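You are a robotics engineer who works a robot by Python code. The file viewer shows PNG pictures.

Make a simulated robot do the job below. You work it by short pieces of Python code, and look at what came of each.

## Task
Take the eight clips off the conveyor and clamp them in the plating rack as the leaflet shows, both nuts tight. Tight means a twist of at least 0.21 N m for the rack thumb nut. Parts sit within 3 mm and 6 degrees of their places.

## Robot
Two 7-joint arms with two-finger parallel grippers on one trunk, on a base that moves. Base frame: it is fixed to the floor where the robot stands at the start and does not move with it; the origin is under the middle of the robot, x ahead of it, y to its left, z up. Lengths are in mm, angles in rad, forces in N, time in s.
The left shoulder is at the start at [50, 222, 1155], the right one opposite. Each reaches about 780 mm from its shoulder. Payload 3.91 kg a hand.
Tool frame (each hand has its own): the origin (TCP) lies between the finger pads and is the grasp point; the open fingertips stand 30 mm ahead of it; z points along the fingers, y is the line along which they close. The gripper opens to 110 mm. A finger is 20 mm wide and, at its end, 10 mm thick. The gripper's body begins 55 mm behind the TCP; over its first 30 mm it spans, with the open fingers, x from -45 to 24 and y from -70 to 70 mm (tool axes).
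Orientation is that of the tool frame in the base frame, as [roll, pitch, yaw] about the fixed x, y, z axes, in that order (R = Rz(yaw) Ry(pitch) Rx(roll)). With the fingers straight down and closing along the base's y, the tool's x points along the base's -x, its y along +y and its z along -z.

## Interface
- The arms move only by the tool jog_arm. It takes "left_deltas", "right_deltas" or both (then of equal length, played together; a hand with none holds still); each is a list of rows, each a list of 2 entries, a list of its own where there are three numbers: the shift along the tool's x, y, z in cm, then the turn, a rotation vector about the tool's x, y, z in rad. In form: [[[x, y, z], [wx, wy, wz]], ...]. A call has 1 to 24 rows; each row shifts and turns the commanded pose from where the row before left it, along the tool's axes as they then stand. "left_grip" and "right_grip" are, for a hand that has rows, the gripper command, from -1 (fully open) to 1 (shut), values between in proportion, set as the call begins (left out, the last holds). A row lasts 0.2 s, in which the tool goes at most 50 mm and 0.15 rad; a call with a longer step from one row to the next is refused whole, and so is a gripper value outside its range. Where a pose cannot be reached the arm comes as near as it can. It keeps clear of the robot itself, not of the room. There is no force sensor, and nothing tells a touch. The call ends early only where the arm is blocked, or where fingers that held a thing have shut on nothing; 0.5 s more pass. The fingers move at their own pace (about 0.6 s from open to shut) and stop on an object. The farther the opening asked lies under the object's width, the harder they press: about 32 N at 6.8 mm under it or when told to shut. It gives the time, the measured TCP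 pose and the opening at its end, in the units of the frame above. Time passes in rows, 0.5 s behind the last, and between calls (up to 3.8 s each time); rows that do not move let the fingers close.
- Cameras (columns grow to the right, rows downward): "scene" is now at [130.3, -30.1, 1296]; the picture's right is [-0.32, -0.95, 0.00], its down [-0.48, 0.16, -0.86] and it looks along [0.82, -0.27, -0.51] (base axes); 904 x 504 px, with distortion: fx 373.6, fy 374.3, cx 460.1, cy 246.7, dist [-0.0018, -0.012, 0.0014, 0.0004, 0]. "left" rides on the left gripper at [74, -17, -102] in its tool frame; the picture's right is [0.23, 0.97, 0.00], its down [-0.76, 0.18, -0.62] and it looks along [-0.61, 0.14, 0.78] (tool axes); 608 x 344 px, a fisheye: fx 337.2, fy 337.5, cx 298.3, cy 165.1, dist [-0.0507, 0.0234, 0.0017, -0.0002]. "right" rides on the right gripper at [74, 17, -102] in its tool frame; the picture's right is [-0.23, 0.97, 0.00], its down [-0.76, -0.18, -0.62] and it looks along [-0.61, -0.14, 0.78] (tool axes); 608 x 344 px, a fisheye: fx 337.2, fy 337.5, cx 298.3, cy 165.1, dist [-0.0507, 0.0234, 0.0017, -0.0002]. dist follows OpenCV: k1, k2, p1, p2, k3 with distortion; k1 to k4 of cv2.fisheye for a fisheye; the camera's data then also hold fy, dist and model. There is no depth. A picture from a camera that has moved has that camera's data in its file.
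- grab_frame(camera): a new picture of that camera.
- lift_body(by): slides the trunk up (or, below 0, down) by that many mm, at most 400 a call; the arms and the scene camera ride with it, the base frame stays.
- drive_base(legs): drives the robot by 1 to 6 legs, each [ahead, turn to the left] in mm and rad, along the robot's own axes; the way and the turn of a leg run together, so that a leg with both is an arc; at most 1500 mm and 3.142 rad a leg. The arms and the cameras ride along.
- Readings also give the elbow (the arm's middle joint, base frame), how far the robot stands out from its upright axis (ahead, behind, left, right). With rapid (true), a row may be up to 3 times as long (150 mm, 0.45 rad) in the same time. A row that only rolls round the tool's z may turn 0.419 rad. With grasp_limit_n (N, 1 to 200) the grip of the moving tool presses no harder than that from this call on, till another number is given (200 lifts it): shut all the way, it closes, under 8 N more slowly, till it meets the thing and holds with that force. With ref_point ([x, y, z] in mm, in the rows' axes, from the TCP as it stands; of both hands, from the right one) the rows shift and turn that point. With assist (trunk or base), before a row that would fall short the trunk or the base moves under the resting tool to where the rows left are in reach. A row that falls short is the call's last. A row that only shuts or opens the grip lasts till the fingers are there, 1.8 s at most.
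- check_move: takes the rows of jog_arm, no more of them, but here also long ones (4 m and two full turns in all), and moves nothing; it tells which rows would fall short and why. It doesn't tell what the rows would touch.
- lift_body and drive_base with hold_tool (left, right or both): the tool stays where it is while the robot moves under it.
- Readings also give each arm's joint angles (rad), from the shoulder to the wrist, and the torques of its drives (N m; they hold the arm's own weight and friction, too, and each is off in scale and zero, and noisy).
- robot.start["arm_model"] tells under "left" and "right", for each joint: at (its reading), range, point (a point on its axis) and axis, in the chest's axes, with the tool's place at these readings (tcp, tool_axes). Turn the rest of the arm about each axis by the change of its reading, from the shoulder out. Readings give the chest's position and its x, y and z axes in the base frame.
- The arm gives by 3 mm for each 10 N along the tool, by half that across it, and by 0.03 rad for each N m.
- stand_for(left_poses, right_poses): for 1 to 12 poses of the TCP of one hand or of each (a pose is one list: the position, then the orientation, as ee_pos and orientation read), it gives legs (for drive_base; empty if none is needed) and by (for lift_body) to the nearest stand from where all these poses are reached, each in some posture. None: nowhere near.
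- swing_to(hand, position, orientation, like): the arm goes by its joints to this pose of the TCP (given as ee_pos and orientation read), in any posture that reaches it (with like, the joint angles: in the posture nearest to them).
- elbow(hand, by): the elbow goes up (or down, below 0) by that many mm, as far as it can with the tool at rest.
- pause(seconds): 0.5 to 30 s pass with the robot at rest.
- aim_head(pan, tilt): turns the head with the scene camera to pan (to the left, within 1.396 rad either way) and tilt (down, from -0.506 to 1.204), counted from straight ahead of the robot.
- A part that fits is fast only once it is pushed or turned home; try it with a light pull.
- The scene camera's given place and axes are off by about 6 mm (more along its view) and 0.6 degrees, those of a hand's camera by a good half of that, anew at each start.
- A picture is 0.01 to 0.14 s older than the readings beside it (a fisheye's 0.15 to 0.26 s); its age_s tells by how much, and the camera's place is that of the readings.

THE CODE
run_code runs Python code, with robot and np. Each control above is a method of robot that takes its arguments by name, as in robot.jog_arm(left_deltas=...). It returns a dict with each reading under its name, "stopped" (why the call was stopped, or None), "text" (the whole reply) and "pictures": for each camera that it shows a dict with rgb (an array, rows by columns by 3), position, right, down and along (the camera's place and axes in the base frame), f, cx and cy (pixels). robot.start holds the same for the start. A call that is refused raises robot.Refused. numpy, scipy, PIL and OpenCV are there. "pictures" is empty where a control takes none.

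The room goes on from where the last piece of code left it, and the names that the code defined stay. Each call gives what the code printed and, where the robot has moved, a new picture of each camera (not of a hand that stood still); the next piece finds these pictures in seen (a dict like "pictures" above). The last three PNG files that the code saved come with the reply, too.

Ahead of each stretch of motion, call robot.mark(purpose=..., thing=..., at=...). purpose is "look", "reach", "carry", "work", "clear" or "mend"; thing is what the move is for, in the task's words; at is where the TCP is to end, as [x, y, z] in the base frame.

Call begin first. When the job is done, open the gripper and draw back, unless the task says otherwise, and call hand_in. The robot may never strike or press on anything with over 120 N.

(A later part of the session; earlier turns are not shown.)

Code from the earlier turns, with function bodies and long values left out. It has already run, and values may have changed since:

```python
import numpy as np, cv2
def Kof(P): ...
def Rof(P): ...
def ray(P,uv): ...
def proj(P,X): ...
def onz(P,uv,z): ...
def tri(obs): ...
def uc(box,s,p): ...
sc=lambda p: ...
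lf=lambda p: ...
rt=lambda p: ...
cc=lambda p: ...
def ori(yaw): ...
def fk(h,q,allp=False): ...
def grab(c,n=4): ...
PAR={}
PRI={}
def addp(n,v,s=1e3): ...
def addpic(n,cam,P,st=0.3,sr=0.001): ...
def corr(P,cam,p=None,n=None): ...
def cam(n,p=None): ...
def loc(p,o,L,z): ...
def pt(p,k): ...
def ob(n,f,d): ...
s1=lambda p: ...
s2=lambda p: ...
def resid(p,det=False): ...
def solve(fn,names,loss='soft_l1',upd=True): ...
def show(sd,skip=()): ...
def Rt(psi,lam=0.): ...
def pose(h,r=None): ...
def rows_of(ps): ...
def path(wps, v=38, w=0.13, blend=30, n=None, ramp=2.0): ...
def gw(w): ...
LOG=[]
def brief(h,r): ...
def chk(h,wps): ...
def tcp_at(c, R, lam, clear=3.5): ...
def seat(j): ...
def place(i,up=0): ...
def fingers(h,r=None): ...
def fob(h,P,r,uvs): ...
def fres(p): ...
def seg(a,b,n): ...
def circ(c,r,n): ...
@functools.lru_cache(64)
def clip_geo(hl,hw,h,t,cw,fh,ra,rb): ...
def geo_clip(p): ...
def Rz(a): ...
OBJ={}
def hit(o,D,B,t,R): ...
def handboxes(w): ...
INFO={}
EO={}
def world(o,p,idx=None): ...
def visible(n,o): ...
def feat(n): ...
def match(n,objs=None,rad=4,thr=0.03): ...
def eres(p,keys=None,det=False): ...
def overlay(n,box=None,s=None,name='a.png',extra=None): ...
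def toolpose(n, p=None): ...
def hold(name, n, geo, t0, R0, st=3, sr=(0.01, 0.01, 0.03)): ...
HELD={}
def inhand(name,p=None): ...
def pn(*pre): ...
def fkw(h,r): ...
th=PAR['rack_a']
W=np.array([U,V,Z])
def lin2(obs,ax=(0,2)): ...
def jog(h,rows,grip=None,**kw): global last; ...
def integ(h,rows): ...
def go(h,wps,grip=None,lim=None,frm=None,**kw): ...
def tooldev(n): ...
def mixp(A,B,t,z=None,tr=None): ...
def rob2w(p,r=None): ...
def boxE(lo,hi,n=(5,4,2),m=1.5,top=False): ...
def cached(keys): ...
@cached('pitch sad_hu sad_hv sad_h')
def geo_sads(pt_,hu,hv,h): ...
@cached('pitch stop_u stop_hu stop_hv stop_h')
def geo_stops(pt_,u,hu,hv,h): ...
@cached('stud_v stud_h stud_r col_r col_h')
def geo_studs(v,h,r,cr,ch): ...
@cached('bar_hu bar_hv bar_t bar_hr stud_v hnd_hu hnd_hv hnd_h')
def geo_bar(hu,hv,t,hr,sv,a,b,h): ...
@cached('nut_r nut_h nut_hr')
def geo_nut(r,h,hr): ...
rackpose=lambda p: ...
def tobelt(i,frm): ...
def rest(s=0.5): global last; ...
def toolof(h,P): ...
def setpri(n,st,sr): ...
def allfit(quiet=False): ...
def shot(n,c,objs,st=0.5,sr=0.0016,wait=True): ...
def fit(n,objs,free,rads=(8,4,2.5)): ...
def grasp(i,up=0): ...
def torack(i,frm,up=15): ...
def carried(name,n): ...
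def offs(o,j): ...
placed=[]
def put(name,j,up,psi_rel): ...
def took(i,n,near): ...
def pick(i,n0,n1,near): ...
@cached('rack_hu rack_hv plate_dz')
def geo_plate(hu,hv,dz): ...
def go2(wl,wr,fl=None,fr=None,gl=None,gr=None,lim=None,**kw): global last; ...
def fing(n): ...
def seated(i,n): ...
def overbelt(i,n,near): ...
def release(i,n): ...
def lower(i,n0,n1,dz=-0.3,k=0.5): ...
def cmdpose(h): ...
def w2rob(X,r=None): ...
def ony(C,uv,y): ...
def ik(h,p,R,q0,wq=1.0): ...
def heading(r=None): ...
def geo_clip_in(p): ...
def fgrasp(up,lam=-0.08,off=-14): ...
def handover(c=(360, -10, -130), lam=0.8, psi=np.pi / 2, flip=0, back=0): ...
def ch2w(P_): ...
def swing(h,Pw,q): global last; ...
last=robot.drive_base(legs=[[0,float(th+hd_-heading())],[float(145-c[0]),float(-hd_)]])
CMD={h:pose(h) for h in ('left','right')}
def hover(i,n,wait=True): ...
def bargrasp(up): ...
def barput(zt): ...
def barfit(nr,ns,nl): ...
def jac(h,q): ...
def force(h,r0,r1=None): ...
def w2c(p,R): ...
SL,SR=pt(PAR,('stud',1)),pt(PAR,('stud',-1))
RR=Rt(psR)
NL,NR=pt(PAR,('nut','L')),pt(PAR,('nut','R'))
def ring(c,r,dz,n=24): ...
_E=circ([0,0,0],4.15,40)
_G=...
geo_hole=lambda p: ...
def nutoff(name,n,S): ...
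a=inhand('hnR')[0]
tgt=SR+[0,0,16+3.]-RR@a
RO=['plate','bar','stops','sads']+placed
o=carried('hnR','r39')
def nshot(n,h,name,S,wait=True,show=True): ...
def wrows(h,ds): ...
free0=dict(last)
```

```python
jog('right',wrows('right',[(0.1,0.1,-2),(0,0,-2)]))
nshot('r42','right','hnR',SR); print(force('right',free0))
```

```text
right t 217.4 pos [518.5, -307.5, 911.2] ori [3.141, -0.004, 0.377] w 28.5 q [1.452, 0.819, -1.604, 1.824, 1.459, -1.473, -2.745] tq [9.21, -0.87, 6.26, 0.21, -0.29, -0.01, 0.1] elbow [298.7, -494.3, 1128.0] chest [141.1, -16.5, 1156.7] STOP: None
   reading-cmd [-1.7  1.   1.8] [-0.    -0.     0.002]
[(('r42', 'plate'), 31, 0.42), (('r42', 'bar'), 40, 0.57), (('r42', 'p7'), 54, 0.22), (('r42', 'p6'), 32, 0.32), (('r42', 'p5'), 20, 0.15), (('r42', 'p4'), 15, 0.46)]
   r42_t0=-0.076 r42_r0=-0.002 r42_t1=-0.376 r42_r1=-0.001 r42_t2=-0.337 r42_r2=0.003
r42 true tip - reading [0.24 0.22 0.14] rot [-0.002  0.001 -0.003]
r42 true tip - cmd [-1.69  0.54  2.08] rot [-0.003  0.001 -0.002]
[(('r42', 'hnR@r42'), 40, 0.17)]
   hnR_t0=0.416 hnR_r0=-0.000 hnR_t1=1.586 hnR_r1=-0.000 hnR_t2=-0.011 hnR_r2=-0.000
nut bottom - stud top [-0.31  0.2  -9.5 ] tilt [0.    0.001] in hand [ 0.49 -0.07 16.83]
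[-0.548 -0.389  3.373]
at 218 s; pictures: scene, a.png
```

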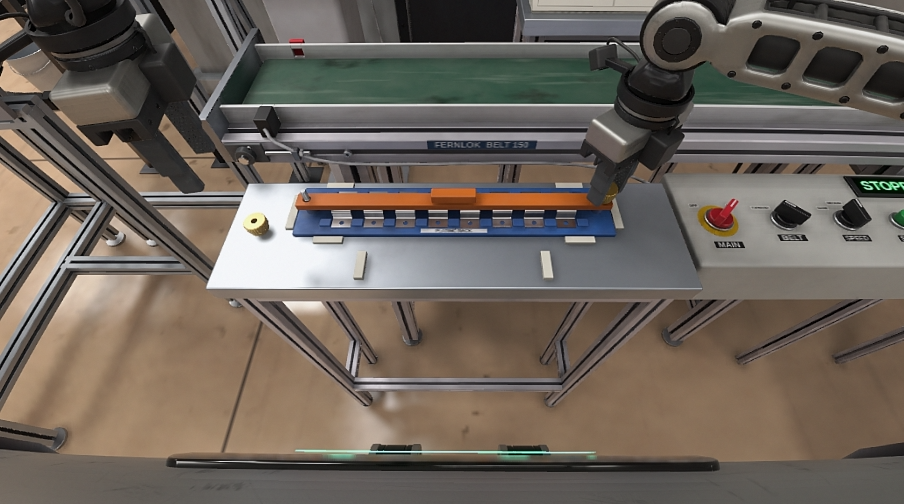

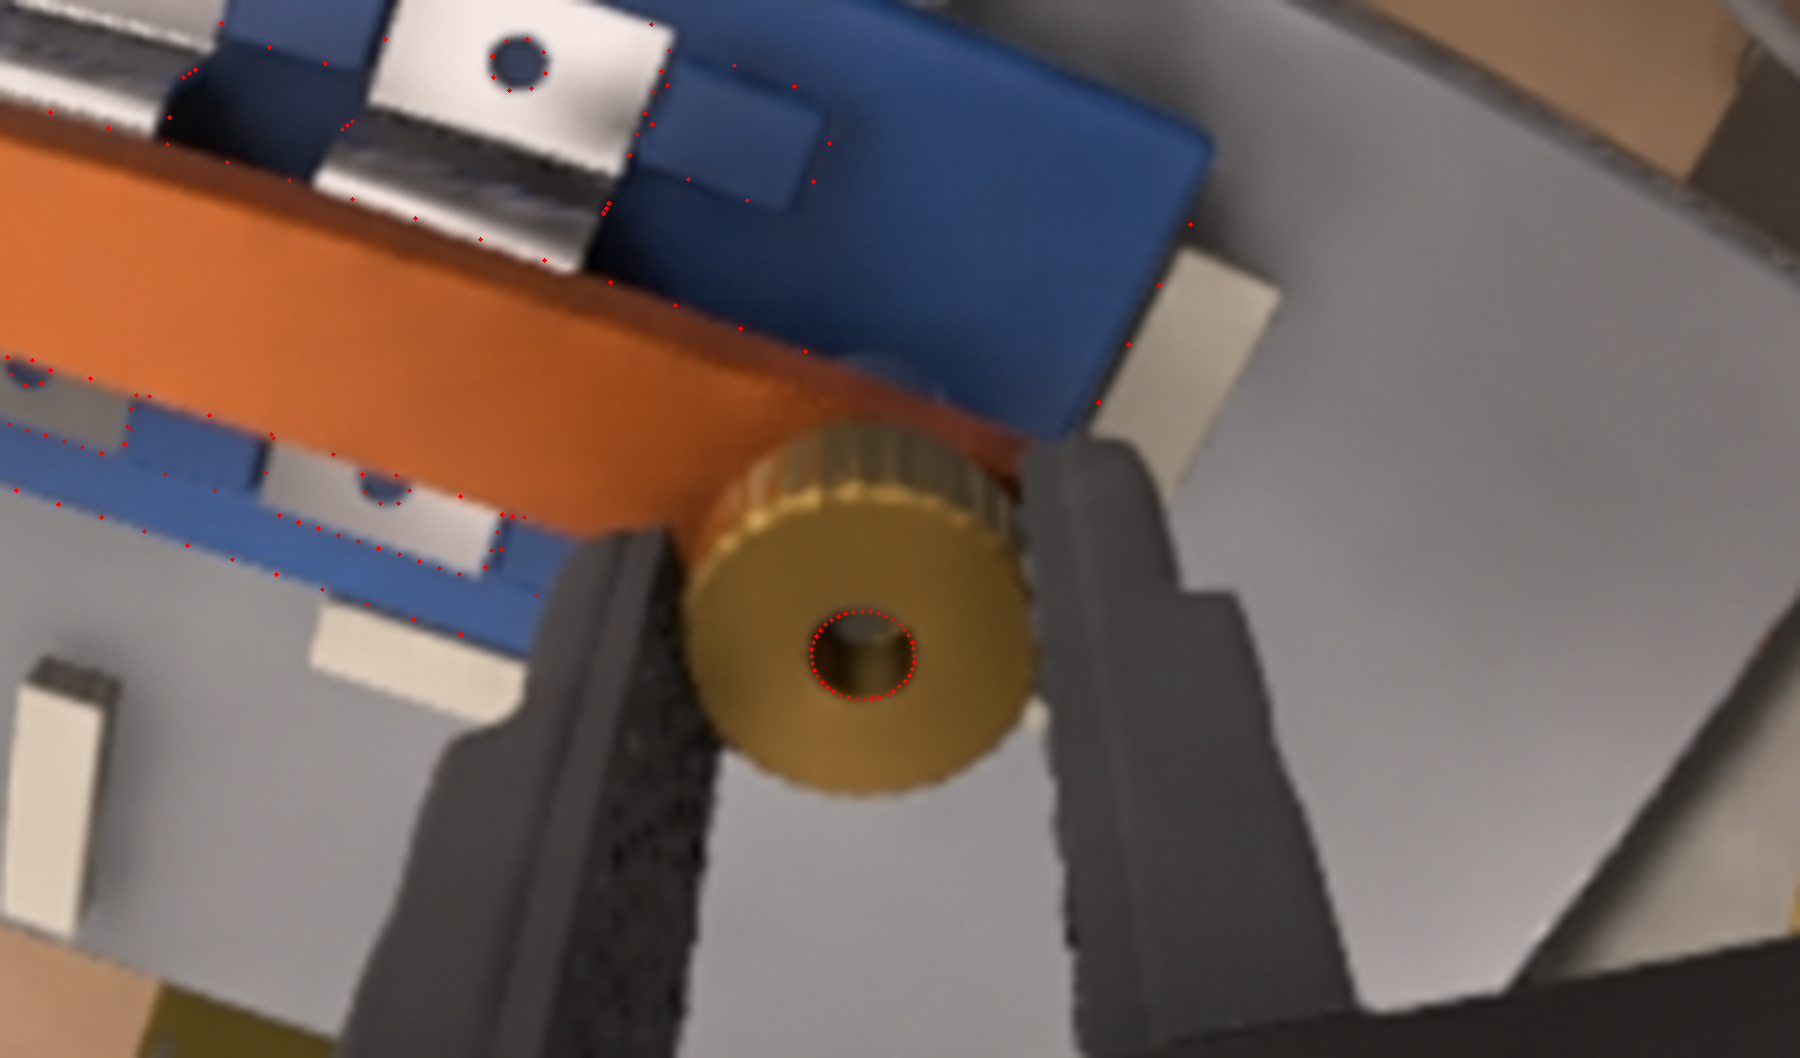

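```python
def turnrows(ang,dz,wmax=0.40,ramp=1.5):
    def prof(n): i=np.arange(n)+.5; return np.minimum(1,np.minimum(i,n-i)/ramp)
    n=1
    while prof(n).sum()*wmax<abs(ang): n+=1
    f=prof(n)/prof(n).sum(); return [[[0.,0.,float(dz*k/10)],[0.,0.,float(ang*k)]] for k in f]
def tq(h,n=12):
    A=np.array([robot.grab_frame(camera=h).get(h+'_joint torques',[np.nan]*7) for _ in range(n)]); print('torques mean',A.mean(0).round(3),'sd',A.std(0).round(3)); return A.mean(0)
tq('right',4)
robot.mark(purpose='work',thing='right thumb nut',at=[SR[0],SR[1],905.])
try:
    jog('right',turnrows(2.8,1.2))
except robot.Refused as e:
    print('refused',e)
else:
    nshot('r43','right','hnR',SR); print(force('right',free0))
```

```text
torques mean [nan nan nan nan nan nan nan] sd [nan nan nan nan nan nan nan]
right t 220.1 pos [520.1, -307.4, 910.2] ori [-3.141, 0.002, -2.427] w 28.4 q [1.374, 0.812, -1.504, 1.817, 1.419, -1.529, 0.051] tq [8.7, 0.59, 5.88, 0.0, -0.13, -0.6, 0.09] elbow [298.3, -491.6, 1115.6] chest [141.2, -16.3, 1156.8] STOP: None
   reading-cmd [-0.2  1.5  2. ] [-0.001  0.001 -0.002]
[(('r43', 'plate'), 8, 0.57), (('r43', 'bar'), 10, 0.32), (('r43', 'p7'), 51, 0.23), (('r43', 'p6'), 40, 0.23)]
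   r43_t0=0.426 r43_r0=0.001 r43_t1=-0.071 r43_r1=0.000 r43_t2=0.356 r43_r2=0.001
r43 true tip - reading [-0.24  0.4  -0.37] rot [ 0.     0.001 -0.001]
r43 true tip - cmd [-0.41  1.81  1.77] rot [-0.001  0.001 -0.004]
[(('r43', 'hnR@r43'), 36, 0.31)]
   hnR_t0=0.185 hnR_r0=0.000 hnR_t1=1.582 hnR_r1=-0.001 hnR_t2=-0.121 hnR_r2=-0.000
nut bottom - stud top [  0.65   0.85 -11.13] tilt [-0.003 -0.001] in hand [ 0.27 -0.15 16.94]
[2.887 3.863 2.171]
at 221 s; pictures: scene, right, a.png
```

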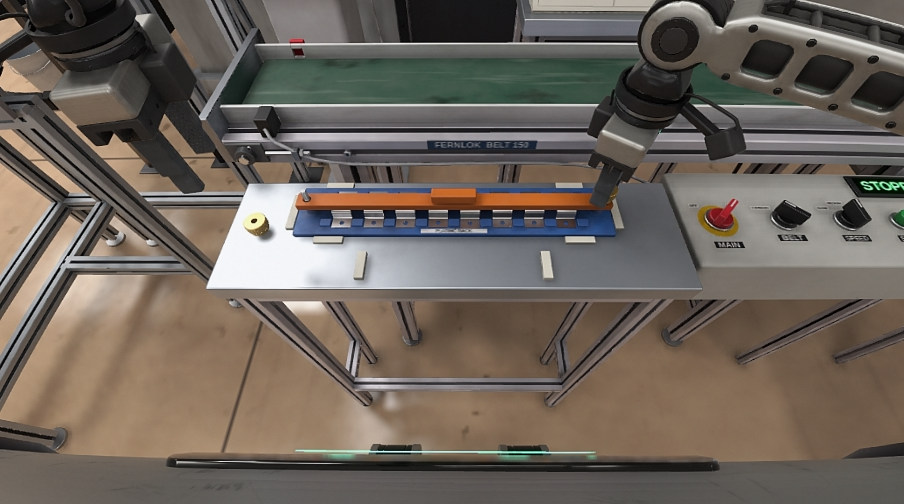

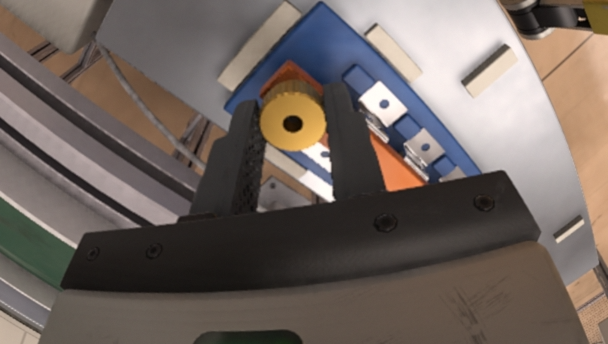

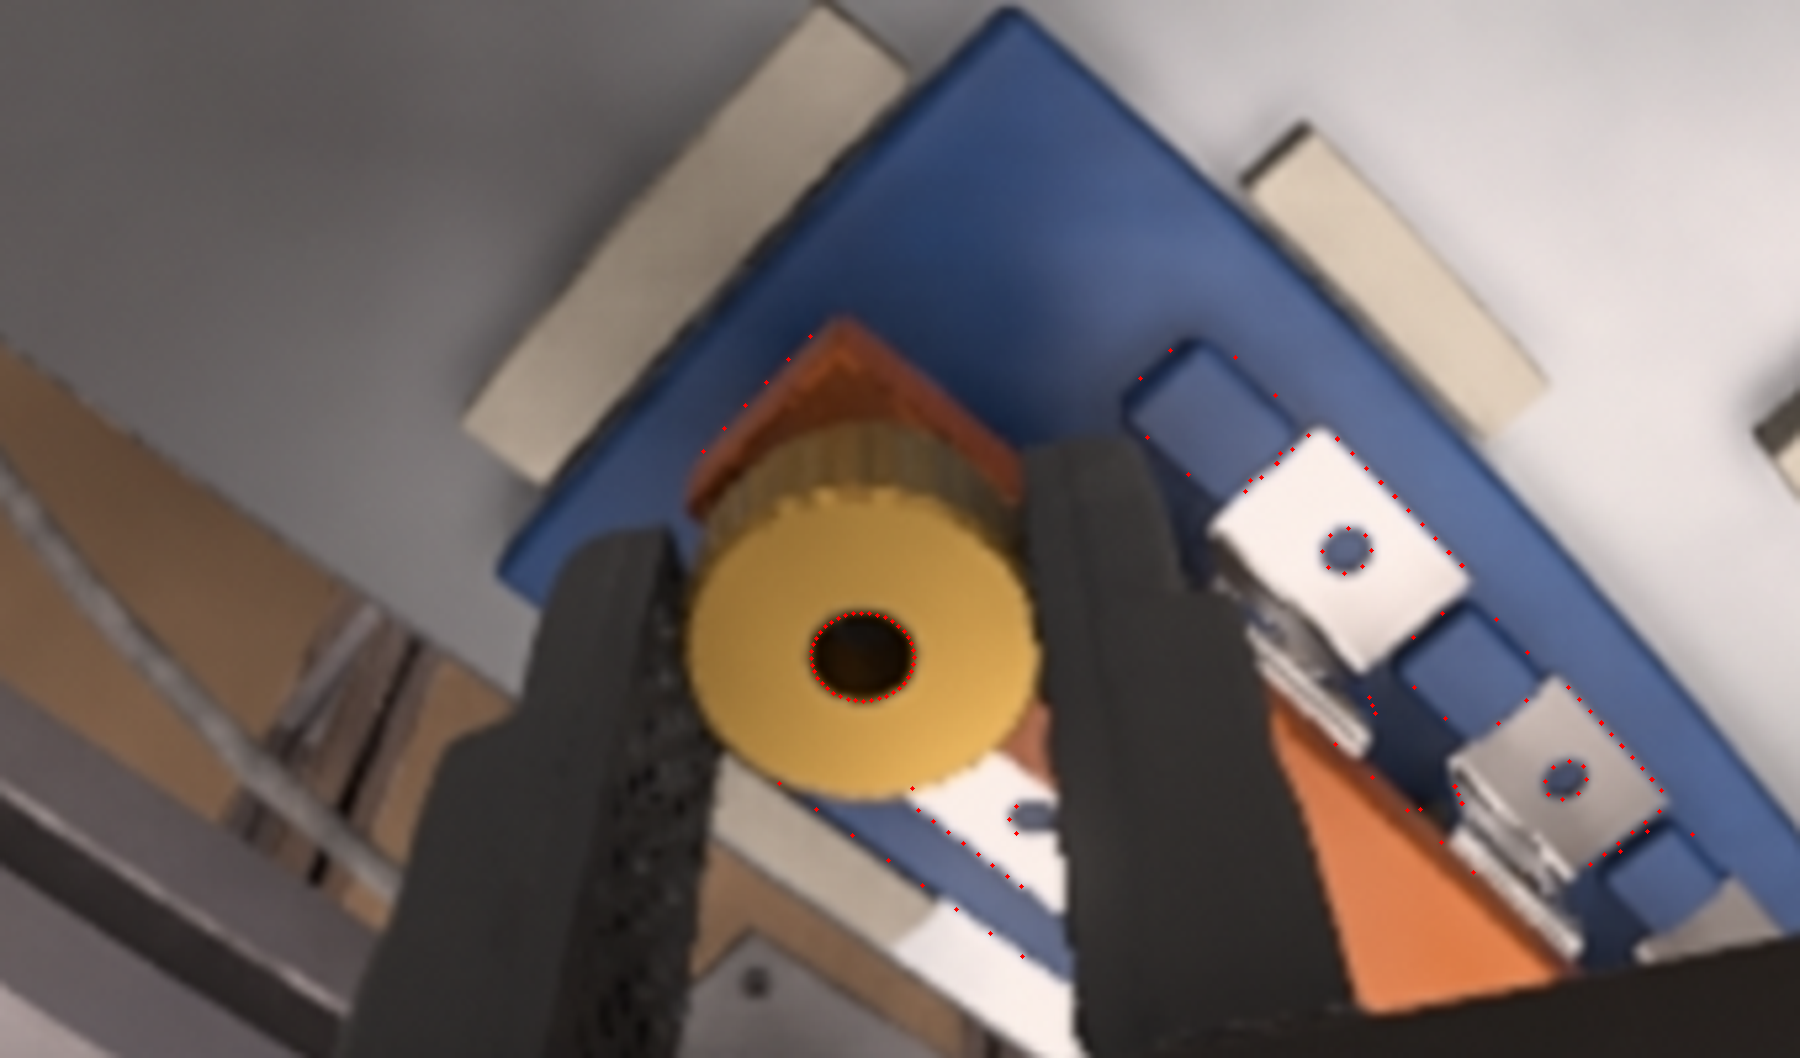

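```python
jog('right',turnrows(2.8,1.1))
nshot('r44','right','hnR',SR); print(force('right',free0))
for r in LOG[-10:]: print(r['time_s'],r['right_ee_pos'],r['right_joint angles'][6],r['right_joint torques'], ch2w(fk('right',r['right_joint angles']))[0].round(1))
```

```text
right t 222.7 pos [519.3, -308.1, 909.6] ori [-3.14, 0.001, 1.049] w 28.4 q [1.272, 0.805, -1.375, 1.817, 1.367, -1.6, 2.84] tq [8.19, 0.31, 5.26, 1.0, -0.09, -0.08, 0.06] elbow [294.3, -488.8, 1095.4] chest [141.7, -17.0, 1157.7] STOP: None
   reading-cmd [-0.8  0.6  2.5] [-0.003  0.005 -0.009]
[(('r44', 'plate'), 19, 0.62), (('r44', 'bar'), 13, 0.43), (('r44', 'p7'), 31, 0.29)]
   r44_t0=-0.406 r44_r0=-0.000 r44_t1=0.099 r44_r1=-0.001 r44_t2=0.091 r44_r2=0.000
r44 true tip - reading [-0.61  0.15  0.01] rot [ 0.     0.001 -0.001]
r44 true tip - cmd [-1.31 -0.06  2.51] rot [-0.004  0.005 -0.009]
[(('r44', 'hnR@r44'), 38, 0.1)]
   hnR_t0=0.157 hnR_r0=-0.000 hnR_t1=1.563 hnR_r1=0.000 hnR_t2=0.008 hnR_r2=-0.000
nut bottom - stud top [ -0.35  -0.5  -11.36] tilt [0.004 0.004] in hand [ 0.24 -0.14 16.81]
[3.632 1.398 3.673]
214.8 [519.9, -308.9, 918.9] -2.745 [10.19, -0.64, 6.77, 0.27, -0.08, -0.01, 0.05] [ 518.9 -308.7  918. ]
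215.3 [520.0, -308.8, 919.1] -2.745 [10.97, -0.34, 6.86, 0.5, -0.05, -0.11, -0.03] [ 519.6 -308.5  918.8]
216.1 [517.9, -309.7, 912.7] -2.745 [10.14, -0.76, 6.73, 0.2, -0.02, -0.01, -0.04] [ 518.8 -308.9  914.4]
216.6 [517.8, -309.6, 912.6] -2.745 [10.41, -0.48, 6.76, 0.61, -0.06, -0.07, 0.02] [ 518.8 -308.9  914.4]
217.4 [518.5, -307.5, 911.2] -2.745 [9.21, -0.87, 6.26, 0.21, -0.29, -0.01, 0.1] [ 518.8 -308.7  911.8]
217.9 [518.5, -307.5, 911.2] -2.745 [9.63, -0.4, 6.22, 0.35, -0.09, 0.03, 0.06] [ 518.8 -308.7  911.8]
220.1 [520.1, -307.4, 910.2] 0.051 [8.7, 0.59, 5.88, 0.0, -0.13, -0.6, 0.09] [ 520.3 -308.   911.6]
220.6 [520.1, -307.4, 910.2] 0.051 [9.13, 1.34, 5.61, 0.27, -0.11, -0.52, 0.03] [ 519.9 -307.9  910.8]
222.7 [519.3, -308.1, 909.6] 2.84 [8.19, 0.31, 5.26, 1.0, -0.09, -0.08, 0.06] [ 519.3 -308.7  910.8]
223.2 [519.3, -308.1, 909.6] 2.84 [8.41, 0.27, 5.3, 0.73, -0.01, 0.02, 0.05] [ 519.3 -308.7  910.8]
at 223 s; pictures: scene, right, a.png
```

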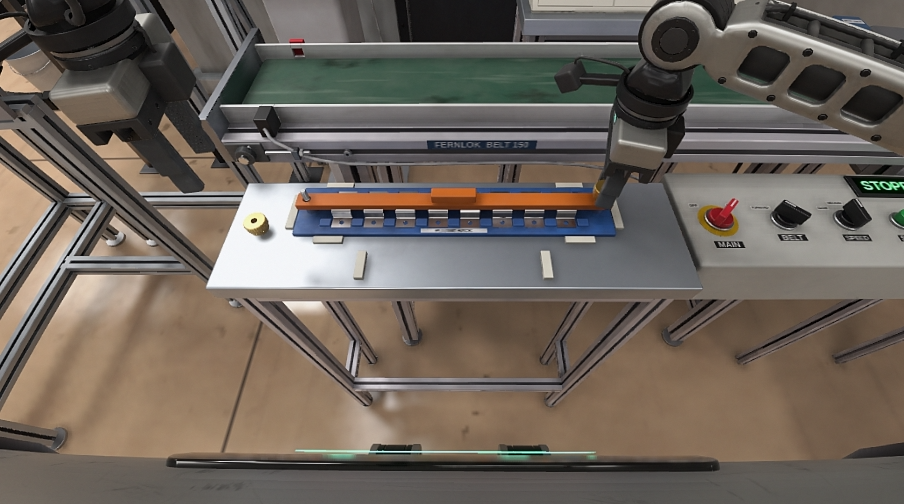

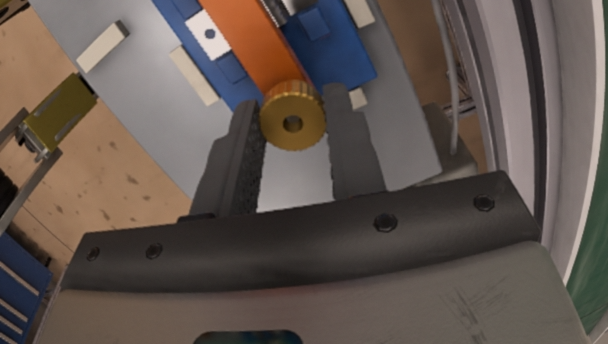

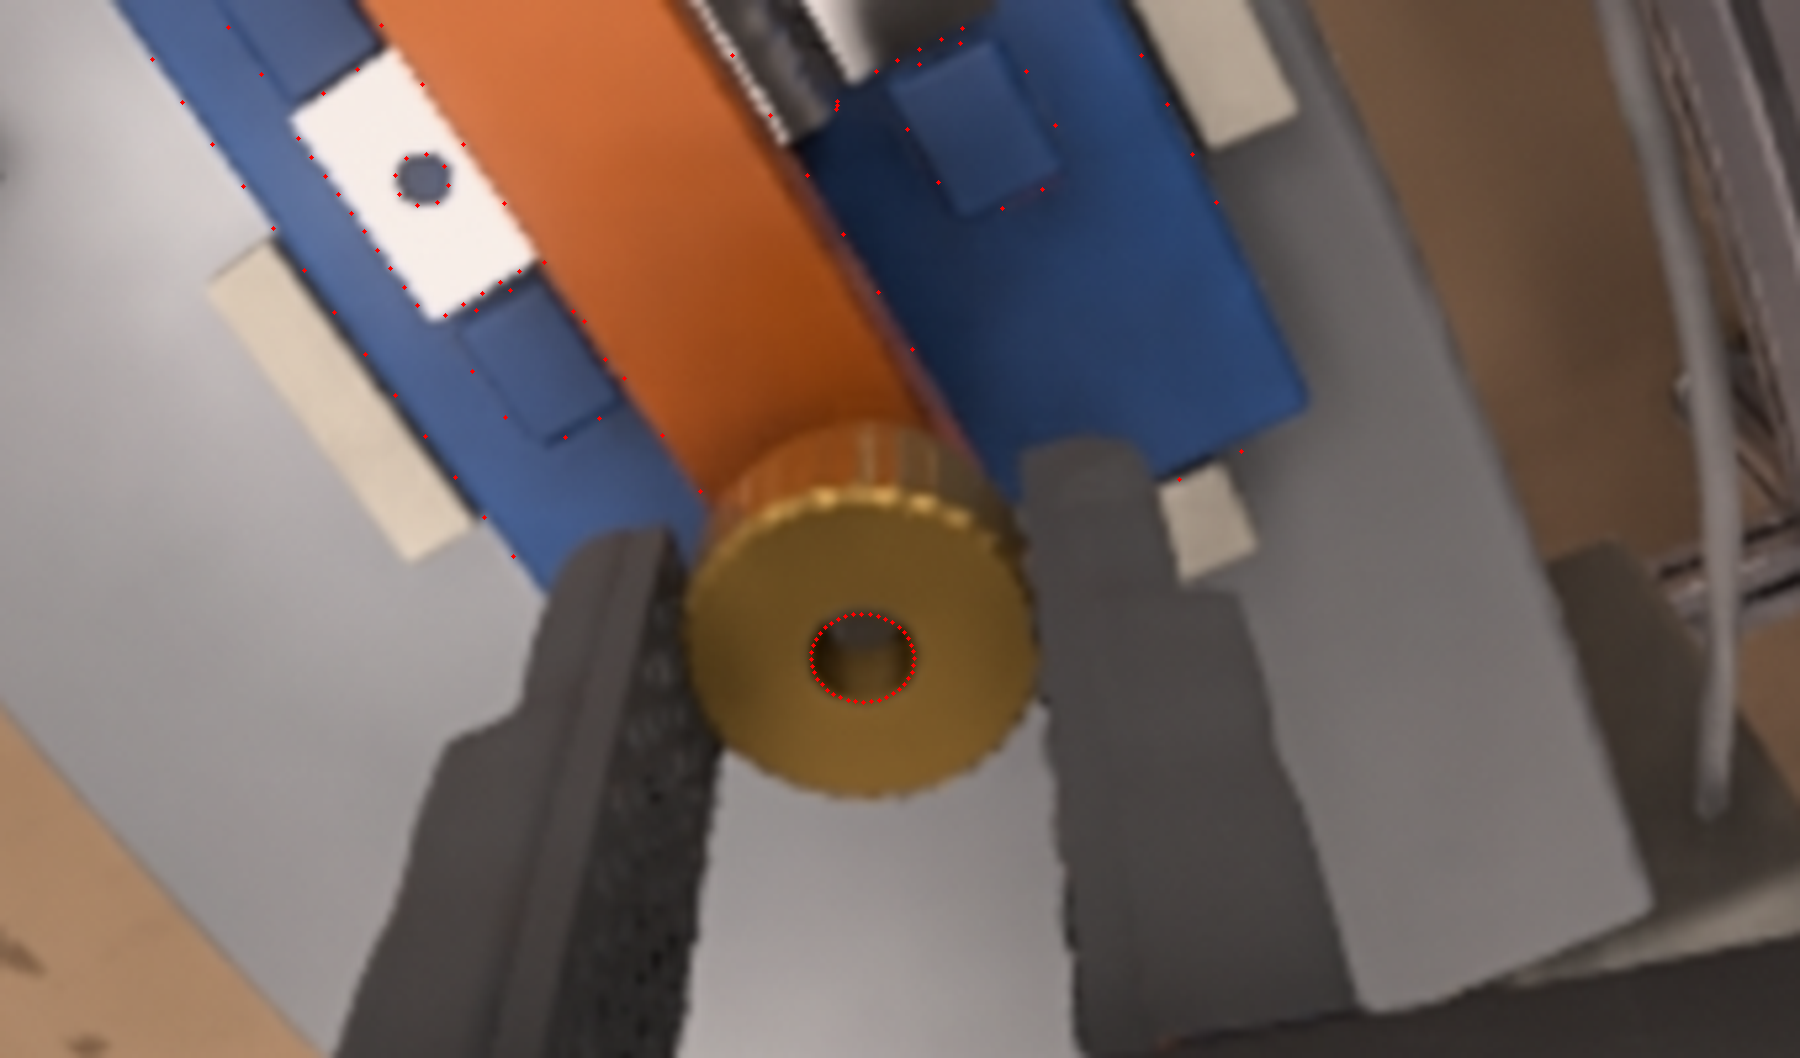

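```python
RL=Rt(th-1.36); gL=np.r_[NL[:2],874.2]
robot.mark(purpose='reach',thing='left thumb nut',at=gL.tolist())
go('left',[(np.r_[NL[:2],915.],RL),(gL,RL)],frm=toolpose('l22'),v=28,blend=15)
shot('l23','left',['nutL','plate','bar','studs']+placed)
fit('l23',['nutL','plate']+placed,['l23'],rads=(4,2.5,1.8)); tooldev('l23'); t,R=toolpose('l23')
hold('hnL','l23',geo_hole,R.T@(NL-t),R.T,st=(3,3,0.3),sr=(0.004,0.004,0.001)); INFO['l23']['objs'].remove('nutL')
fit('l23',['hnL'],['hnL'],rads=(3,1.8)); print(inhand('hnL')); overlay('l23',(130,0,470,220))
```

```text
left t 225.7 pos [602.0, 155.2, 875.8] ori [-3.141, 0.002, 1.537] w 47.5 q [1.187, 1.077, -1.407, 1.904, -1.798, 1.463, 2.604] tq [12.39, 3.29, 7.55, -0.31, -0.06, 0.25, -0.09] elbow [447.7, 397.8, 1102.4] chest [141.7, -16.9, 1157.7] STOP: None
   reading-cmd [-2.8 -1.3  1.3] [-0.003 -0.001 -0.004]
   rows 7 reading-target [-2.8 -1.3  1.6] [-0.002  0.    -0.005]
[(('l23', 'nutL'), 46, 0.27)]
   l23_t0=0.222 l23_r0=0.000 l23_t1=-0.176 l23_r1=0.000 l23_t2=0.895 l23_r2=0.000
l23 true tip - reading [ 0.4  -0.23 -0.83] rot [ 0. -0.  0.]
l23 true tip - cmd [-2.54 -0.91  0.21] rot [-0.002 -0.001 -0.003]
[(('l23', 'hnL'), 40, 0.12)]
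   hnL_t0=-0.046 hnL_r0=-0.001 hnL_t1=-0.543 hnL_r1=-0.000 hnL_t2=0.060 hnL_r2=-0.000
(array([-0.212,  2.661, 16.941]), array([[ 0.032,  0.999, -0.001],
       [ 0.999, -0.032, -0.   ],
       [-0.   , -0.001, -1.   ]]))
at 226 s; pictures: scene, left, a.png
```

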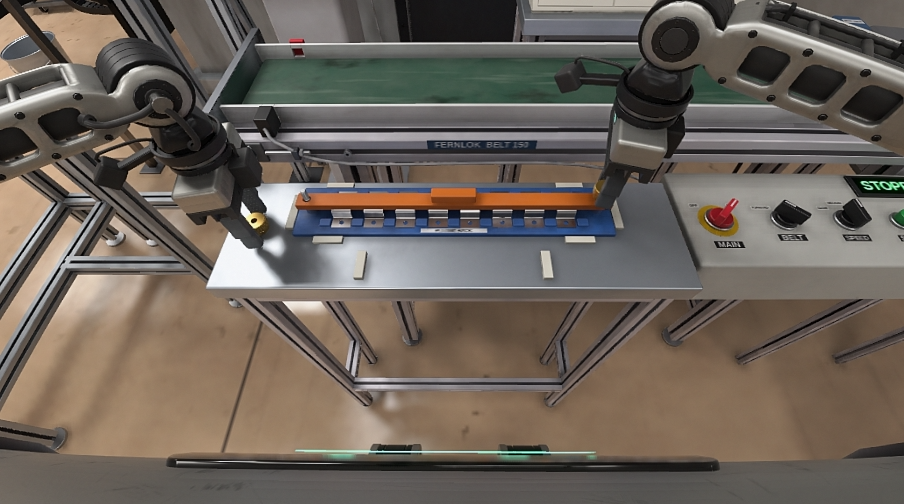

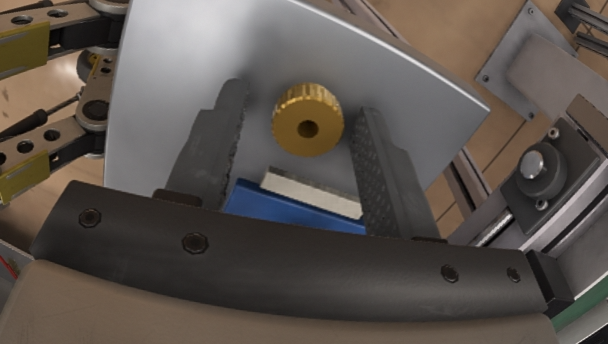

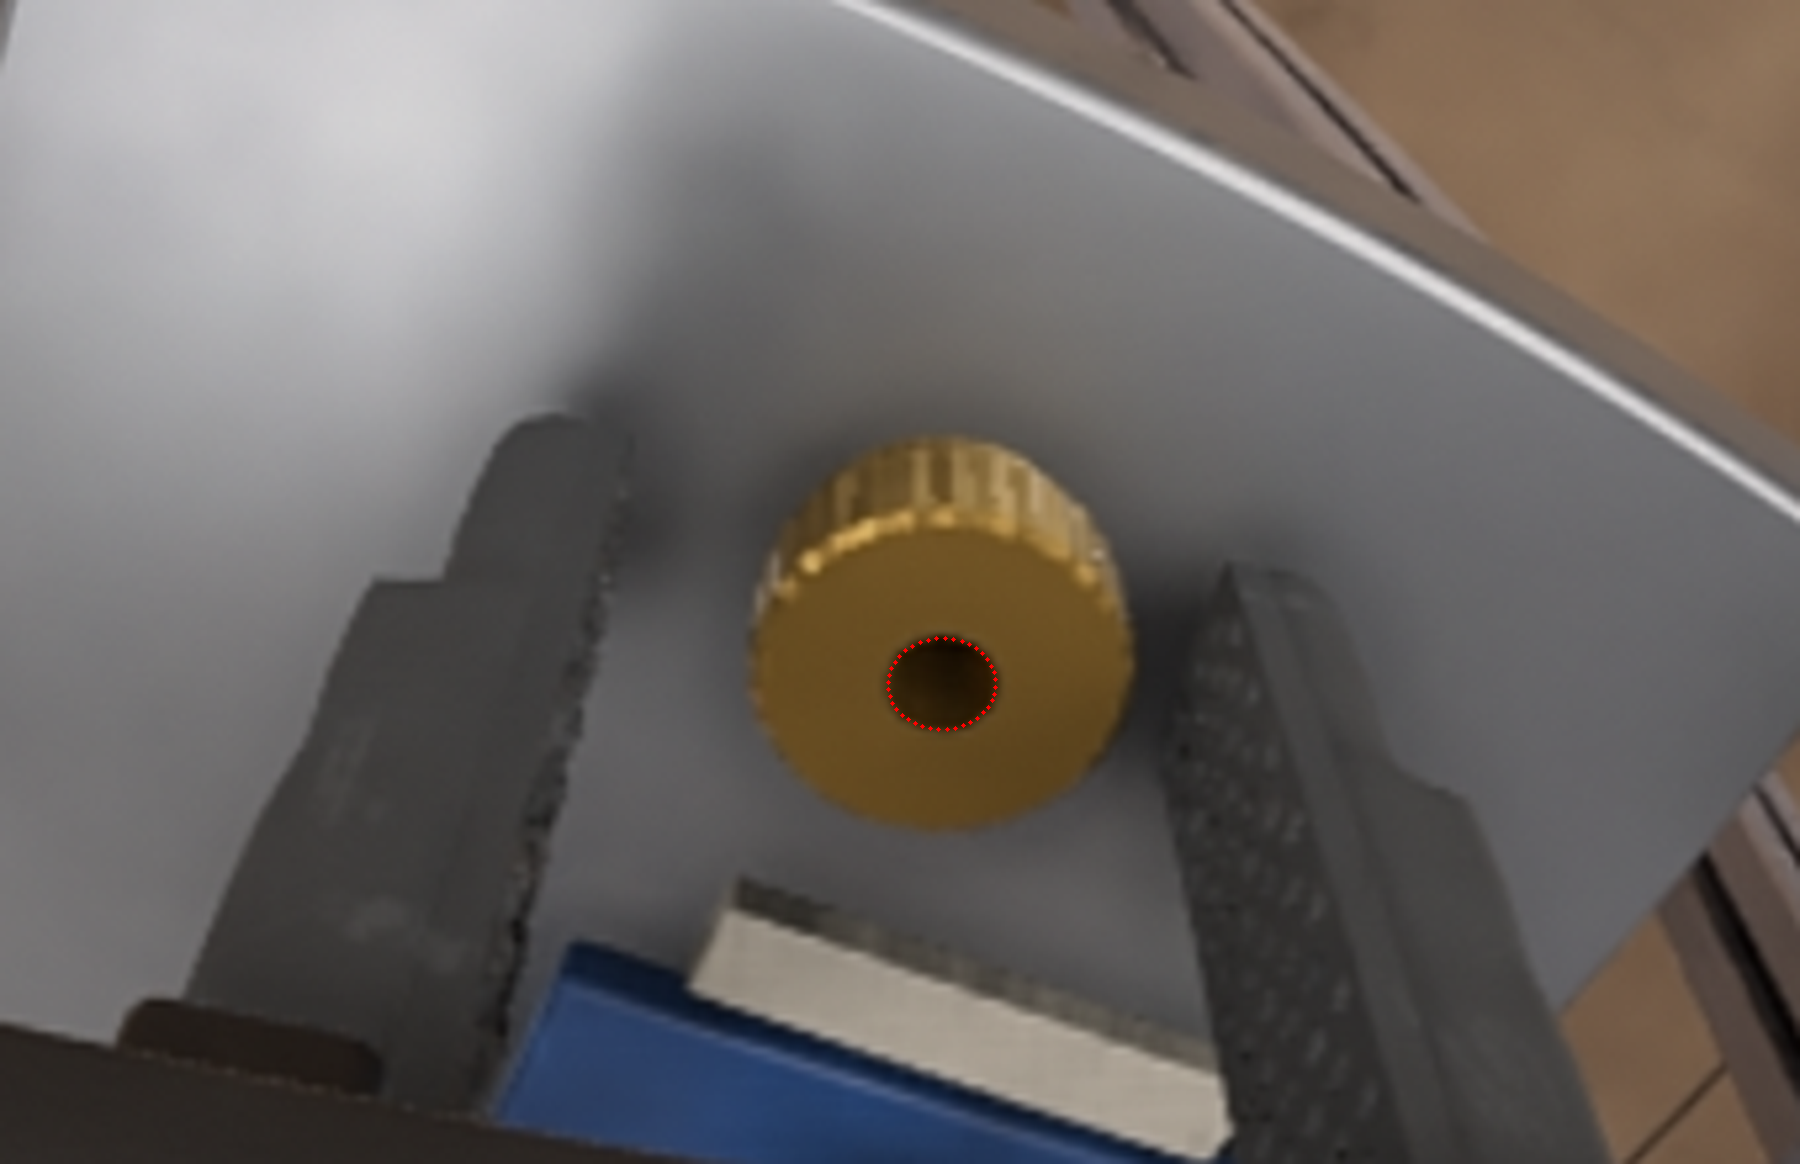

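```python
jog('left',[[[-0.02,0.2,0.],[0.,0.,0.]]]+[[[0.,0.,0.],[0.,0.,0.]]]*2,grip=0,grasp_limit_n=20)
assert 27<last['left_width']<30.5
t,R=toolpose('l23'); t=t+2*R[:,1]; tgt=SL+[0,0,16+16.9+4.]
robot.mark(purpose='carry',thing='left thumb nut',at=[SL[0],SL[1],911.])
go('left',[(t+[0,0,34],RL),(np.r_[(t*0.62+tgt*0.38)[:2],938],RL),(tgt+[0,0,11],RL),(tgt,RL)],frm=(t,R),v=26,blend=12)
PAR['hnL_t1']-=0; HELD['hnL']=(np.array([0,0,16.9]),HELD['hnL'][1])
for k in range(3): PAR[f'hnL_t{k}']=0.
nshot('l24','left','hnL',SL)
```

```text
left t 227.2 pos [604.1, 155.6, 875.3] ori [3.141, 0.003, 1.539] w 28.7 q [1.187, 1.072, -1.407, 1.894, -1.796, 1.463, 2.599] tq [12.8, 3.2, 7.7, -0.15, -0.02, 0.34, -0.06] elbow [447.2, 393.5, 1101.5] chest [141.7, -16.9, 1157.7] STOP: None
   reading-cmd [-2.9 -0.6  0.8] [-0.003 -0.002 -0.002]
left t 229.0 pos [618.2, 81.2, 925.7] ori [3.141, 0.002, 1.549] w 28.7 q [1.325, 0.85, -1.388, 1.822, -1.728, 1.604, 2.742] tq [14.84, 1.92, 8.25, -0.31, -0.08, 0.28, -0.08] elbow [491.1, 340.8, 1109.1] chest [141.7, -16.9, 1157.3] STOP: None
   reading-cmd [0.9 0.8 1.1] [-0.004 -0.002  0.004]
   rows 7 reading-target [3.8 1.4 0.7] [-0.002 -0.001  0.007]
[(('l24', 'plate'), 30, 0.21), (('l24', 'bar'), 14, 0.2), (('l24', 'p1'), 27, 0.21), (('l24', 'p0'), 21, 0.29)]
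   l24_t0=-0.277 l24_r0=0.001 l24_t1=-0.326 l24_r1=-0.000 l24_t2=0.163 l24_r2=0.000
l24 true tip - reading [-0.42  0.13 -0.41] rot [ 0.001  0.001 -0.   ]
l24 true tip - cmd [0.06 0.69 0.92] rot [-0.006 -0.003  0.001]
[(('l24', 'hnL@l24'), 40, 0.2)]
   hnL_t0=-0.132 hnL_r0=-0.001 hnL_t1=-0.151 hnL_r1=-0.000 hnL_t2=0.074 hnL_r2=-0.000
nut bottom - stud top [2.82 1.2  4.58] tilt [-0.001  0.002] in hand [-0.15 -0.13 16.83]
at 230 s; pictures: scene, left, a.png
```

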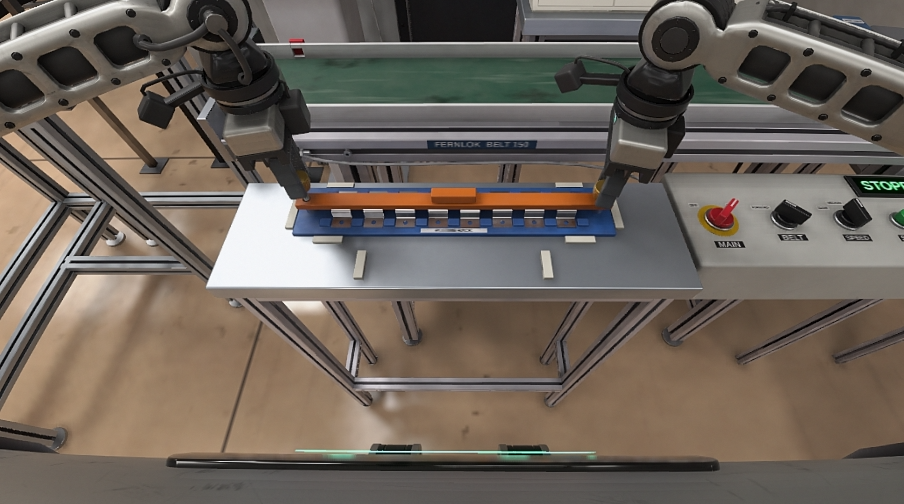

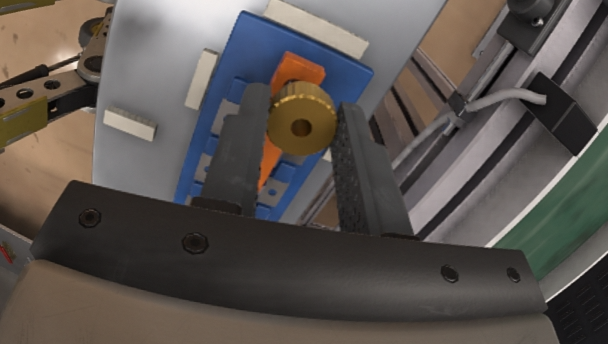

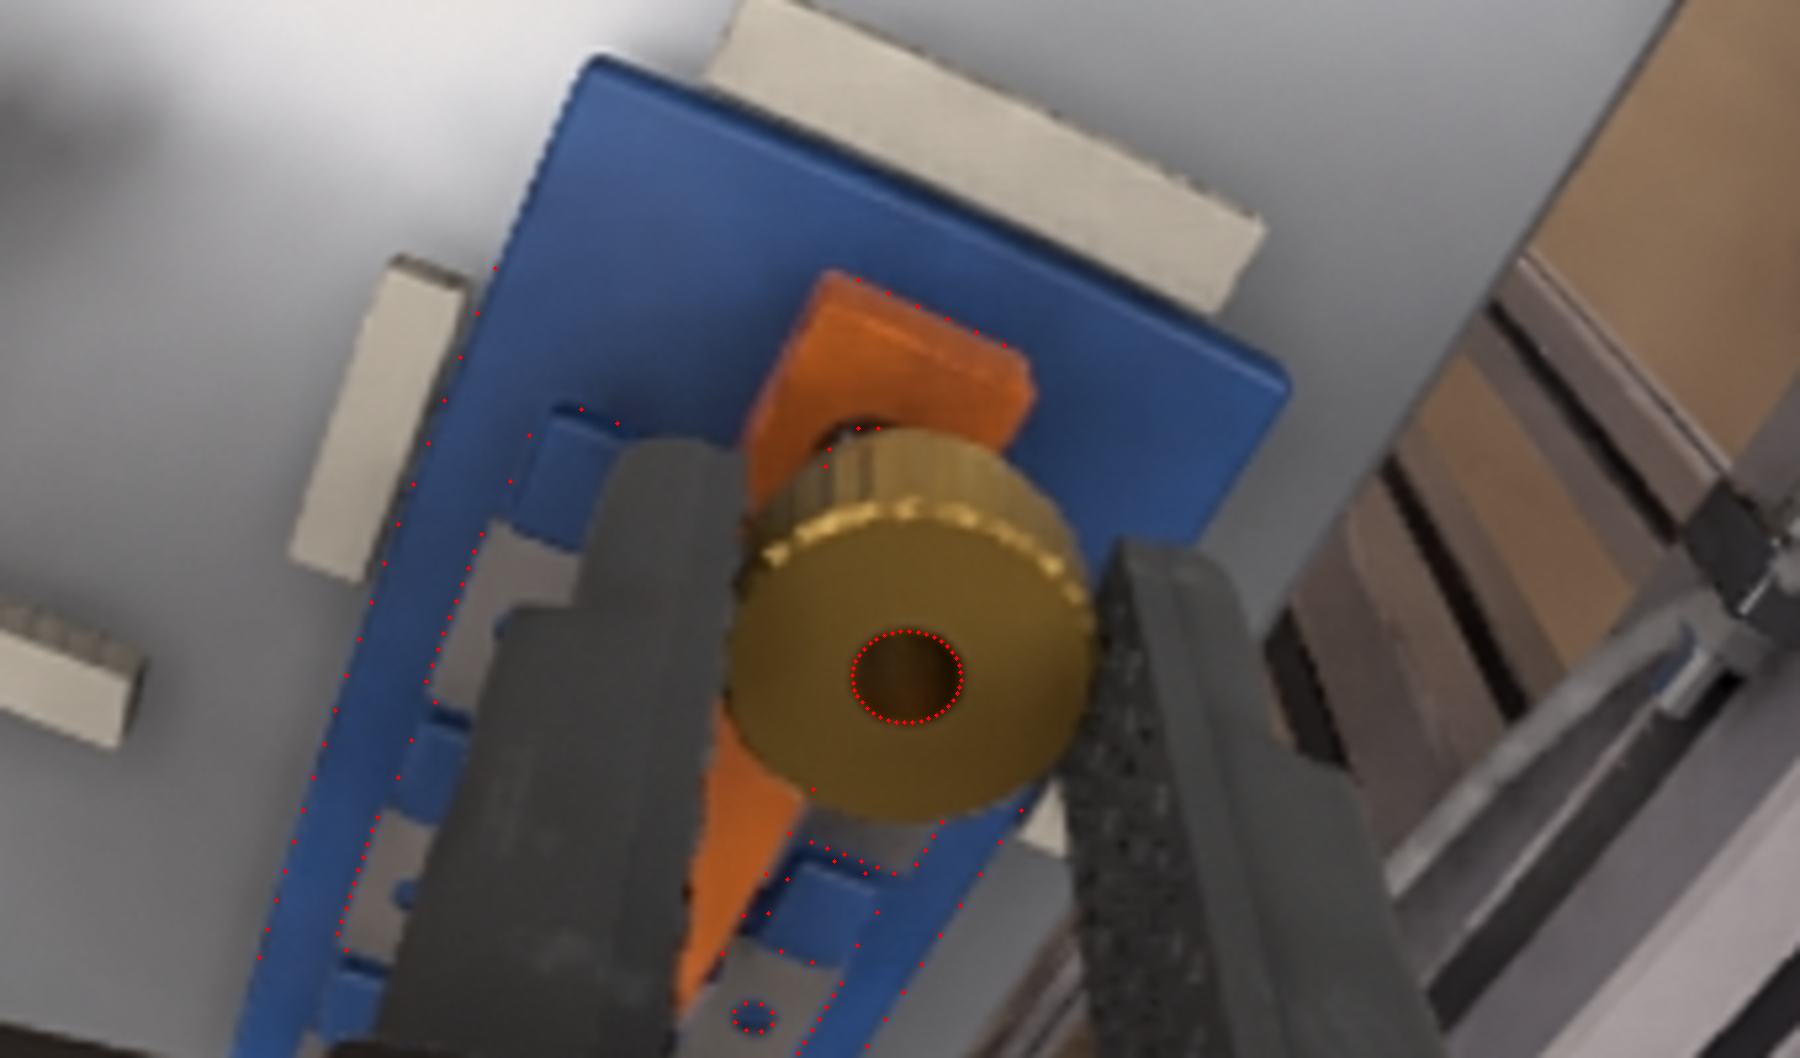

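```python
jog('left',wrows('left',[(-1.5,-0.7,-1.2),(-1.1,-0.4,-2.0)]))
d=W@nshot('l25','left','hnL',SL); freeL=dict(last)
if np.hypot(*d[:2])<0.9:
    jog('left',wrows('left',[(-0.8*d[0],-0.8*d[1],-d[2]*0.7),(0,0,-d[2]*0.3-1.5),(0,0,-2.5)]))
    d=W@nshot('l26','left','hnL',SL); print(force('left',freeL))
```

```text
left t 230.4 pos [613.3, 80.4, 923.1] ori [3.141, 0.005, 1.546] w 28.7 q [1.318, 0.852, -1.391, 1.834, -1.733, 1.599, 2.752] tq [14.64, 1.54, 8.27, -0.04, -0.11, 0.3, -0.04] elbow [495.0, 343.7, 1107.8] chest [141.7, -16.9, 1157.3] STOP: None
   reading-cmd [-1.1 -0.   1.7] [-0.007 -0.003  0.001]
[(('l25', 'plate'), 27, 0.16), (('l25', 'bar'), 12, 0.2), (('l25', 'p1'), 15, 0.26), (('l25', 'p0'), 14, 0.28)]
   l25_t0=0.130 l25_r0=0.001 l25_t1=-0.275 l25_r1=0.000 l25_t2=0.497 l25_r2=0.000
l25 true tip - reading [ 0.17  0.1  -0.62] rot [ 0.001 -0.    -0.   ]
l25 true tip - cmd [-0.85 -0.04  0.37] rot [-0.005 -0.004  0.001]
[(('l25', 'hnL@l25'), 40, 0.13)]
   hnL_t0=-0.085 hnL_r0=-0.000 hnL_t1=-0.195 hnL_r1=-0.000 hnL_t2=0.056 hnL_r2=0.000
nut bottom - stud top [-0.62 -0.65  0.81] tilt [-0.002  0.001] in hand [-0.2  -0.08 16.84]
left t 231.7 pos [613.6, 81.4, 918.0] ori [3.141, 0.003, 1.546] w 28.7 q [1.307, 0.852, -1.396, 1.831, -1.742, 1.588, 2.749] tq [14.88, 1.66, 8.27, -0.42, -0.08, 0.33, -0.07] elbow [490.1, 342.8, 1103.4] chest [141.7, -16.9, 1157.3] STOP: None
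   reading-cmd [-1.5  0.5  1.4] [-0.005 -0.003  0.001]
[(('l26', 'plate'), 25, 0.12), (('l26', 'bar'), 12, 0.27), (('l26', 'p1'), 6, 0.22), (('l26', 'p0'), 17, 0.1)]
   l26_t0=0.559 l26_r0=0.000 l26_t1=0.095 l26_r1=0.001 l26_t2=0.686 l26_r2=0.000
l26 true tip - reading [ 0.89 -0.11 -0.49] rot [ 0.001 -0.001  0.   ]
l26 true tip - cmd [-0.87  0.11  0.29] rot [-0.005 -0.005  0.003]
[(('l26', 'hnL@l26'), 40, 0.18)]
   hnL_t0=-0.086 hnL_r0=-0.000 hnL_t1=-0.184 hnL_r1=-0.000 hnL_t2=0.072 hnL_r2=0.000
nut bottom - stud top [-0.15  0.03 -4.06] tilt [-0.003  0.002] in hand [-0.19 -0.08 16.83]
[ 0.427  1.186 -0.484]
at 232 s; pictures: scene, left, a.png
```

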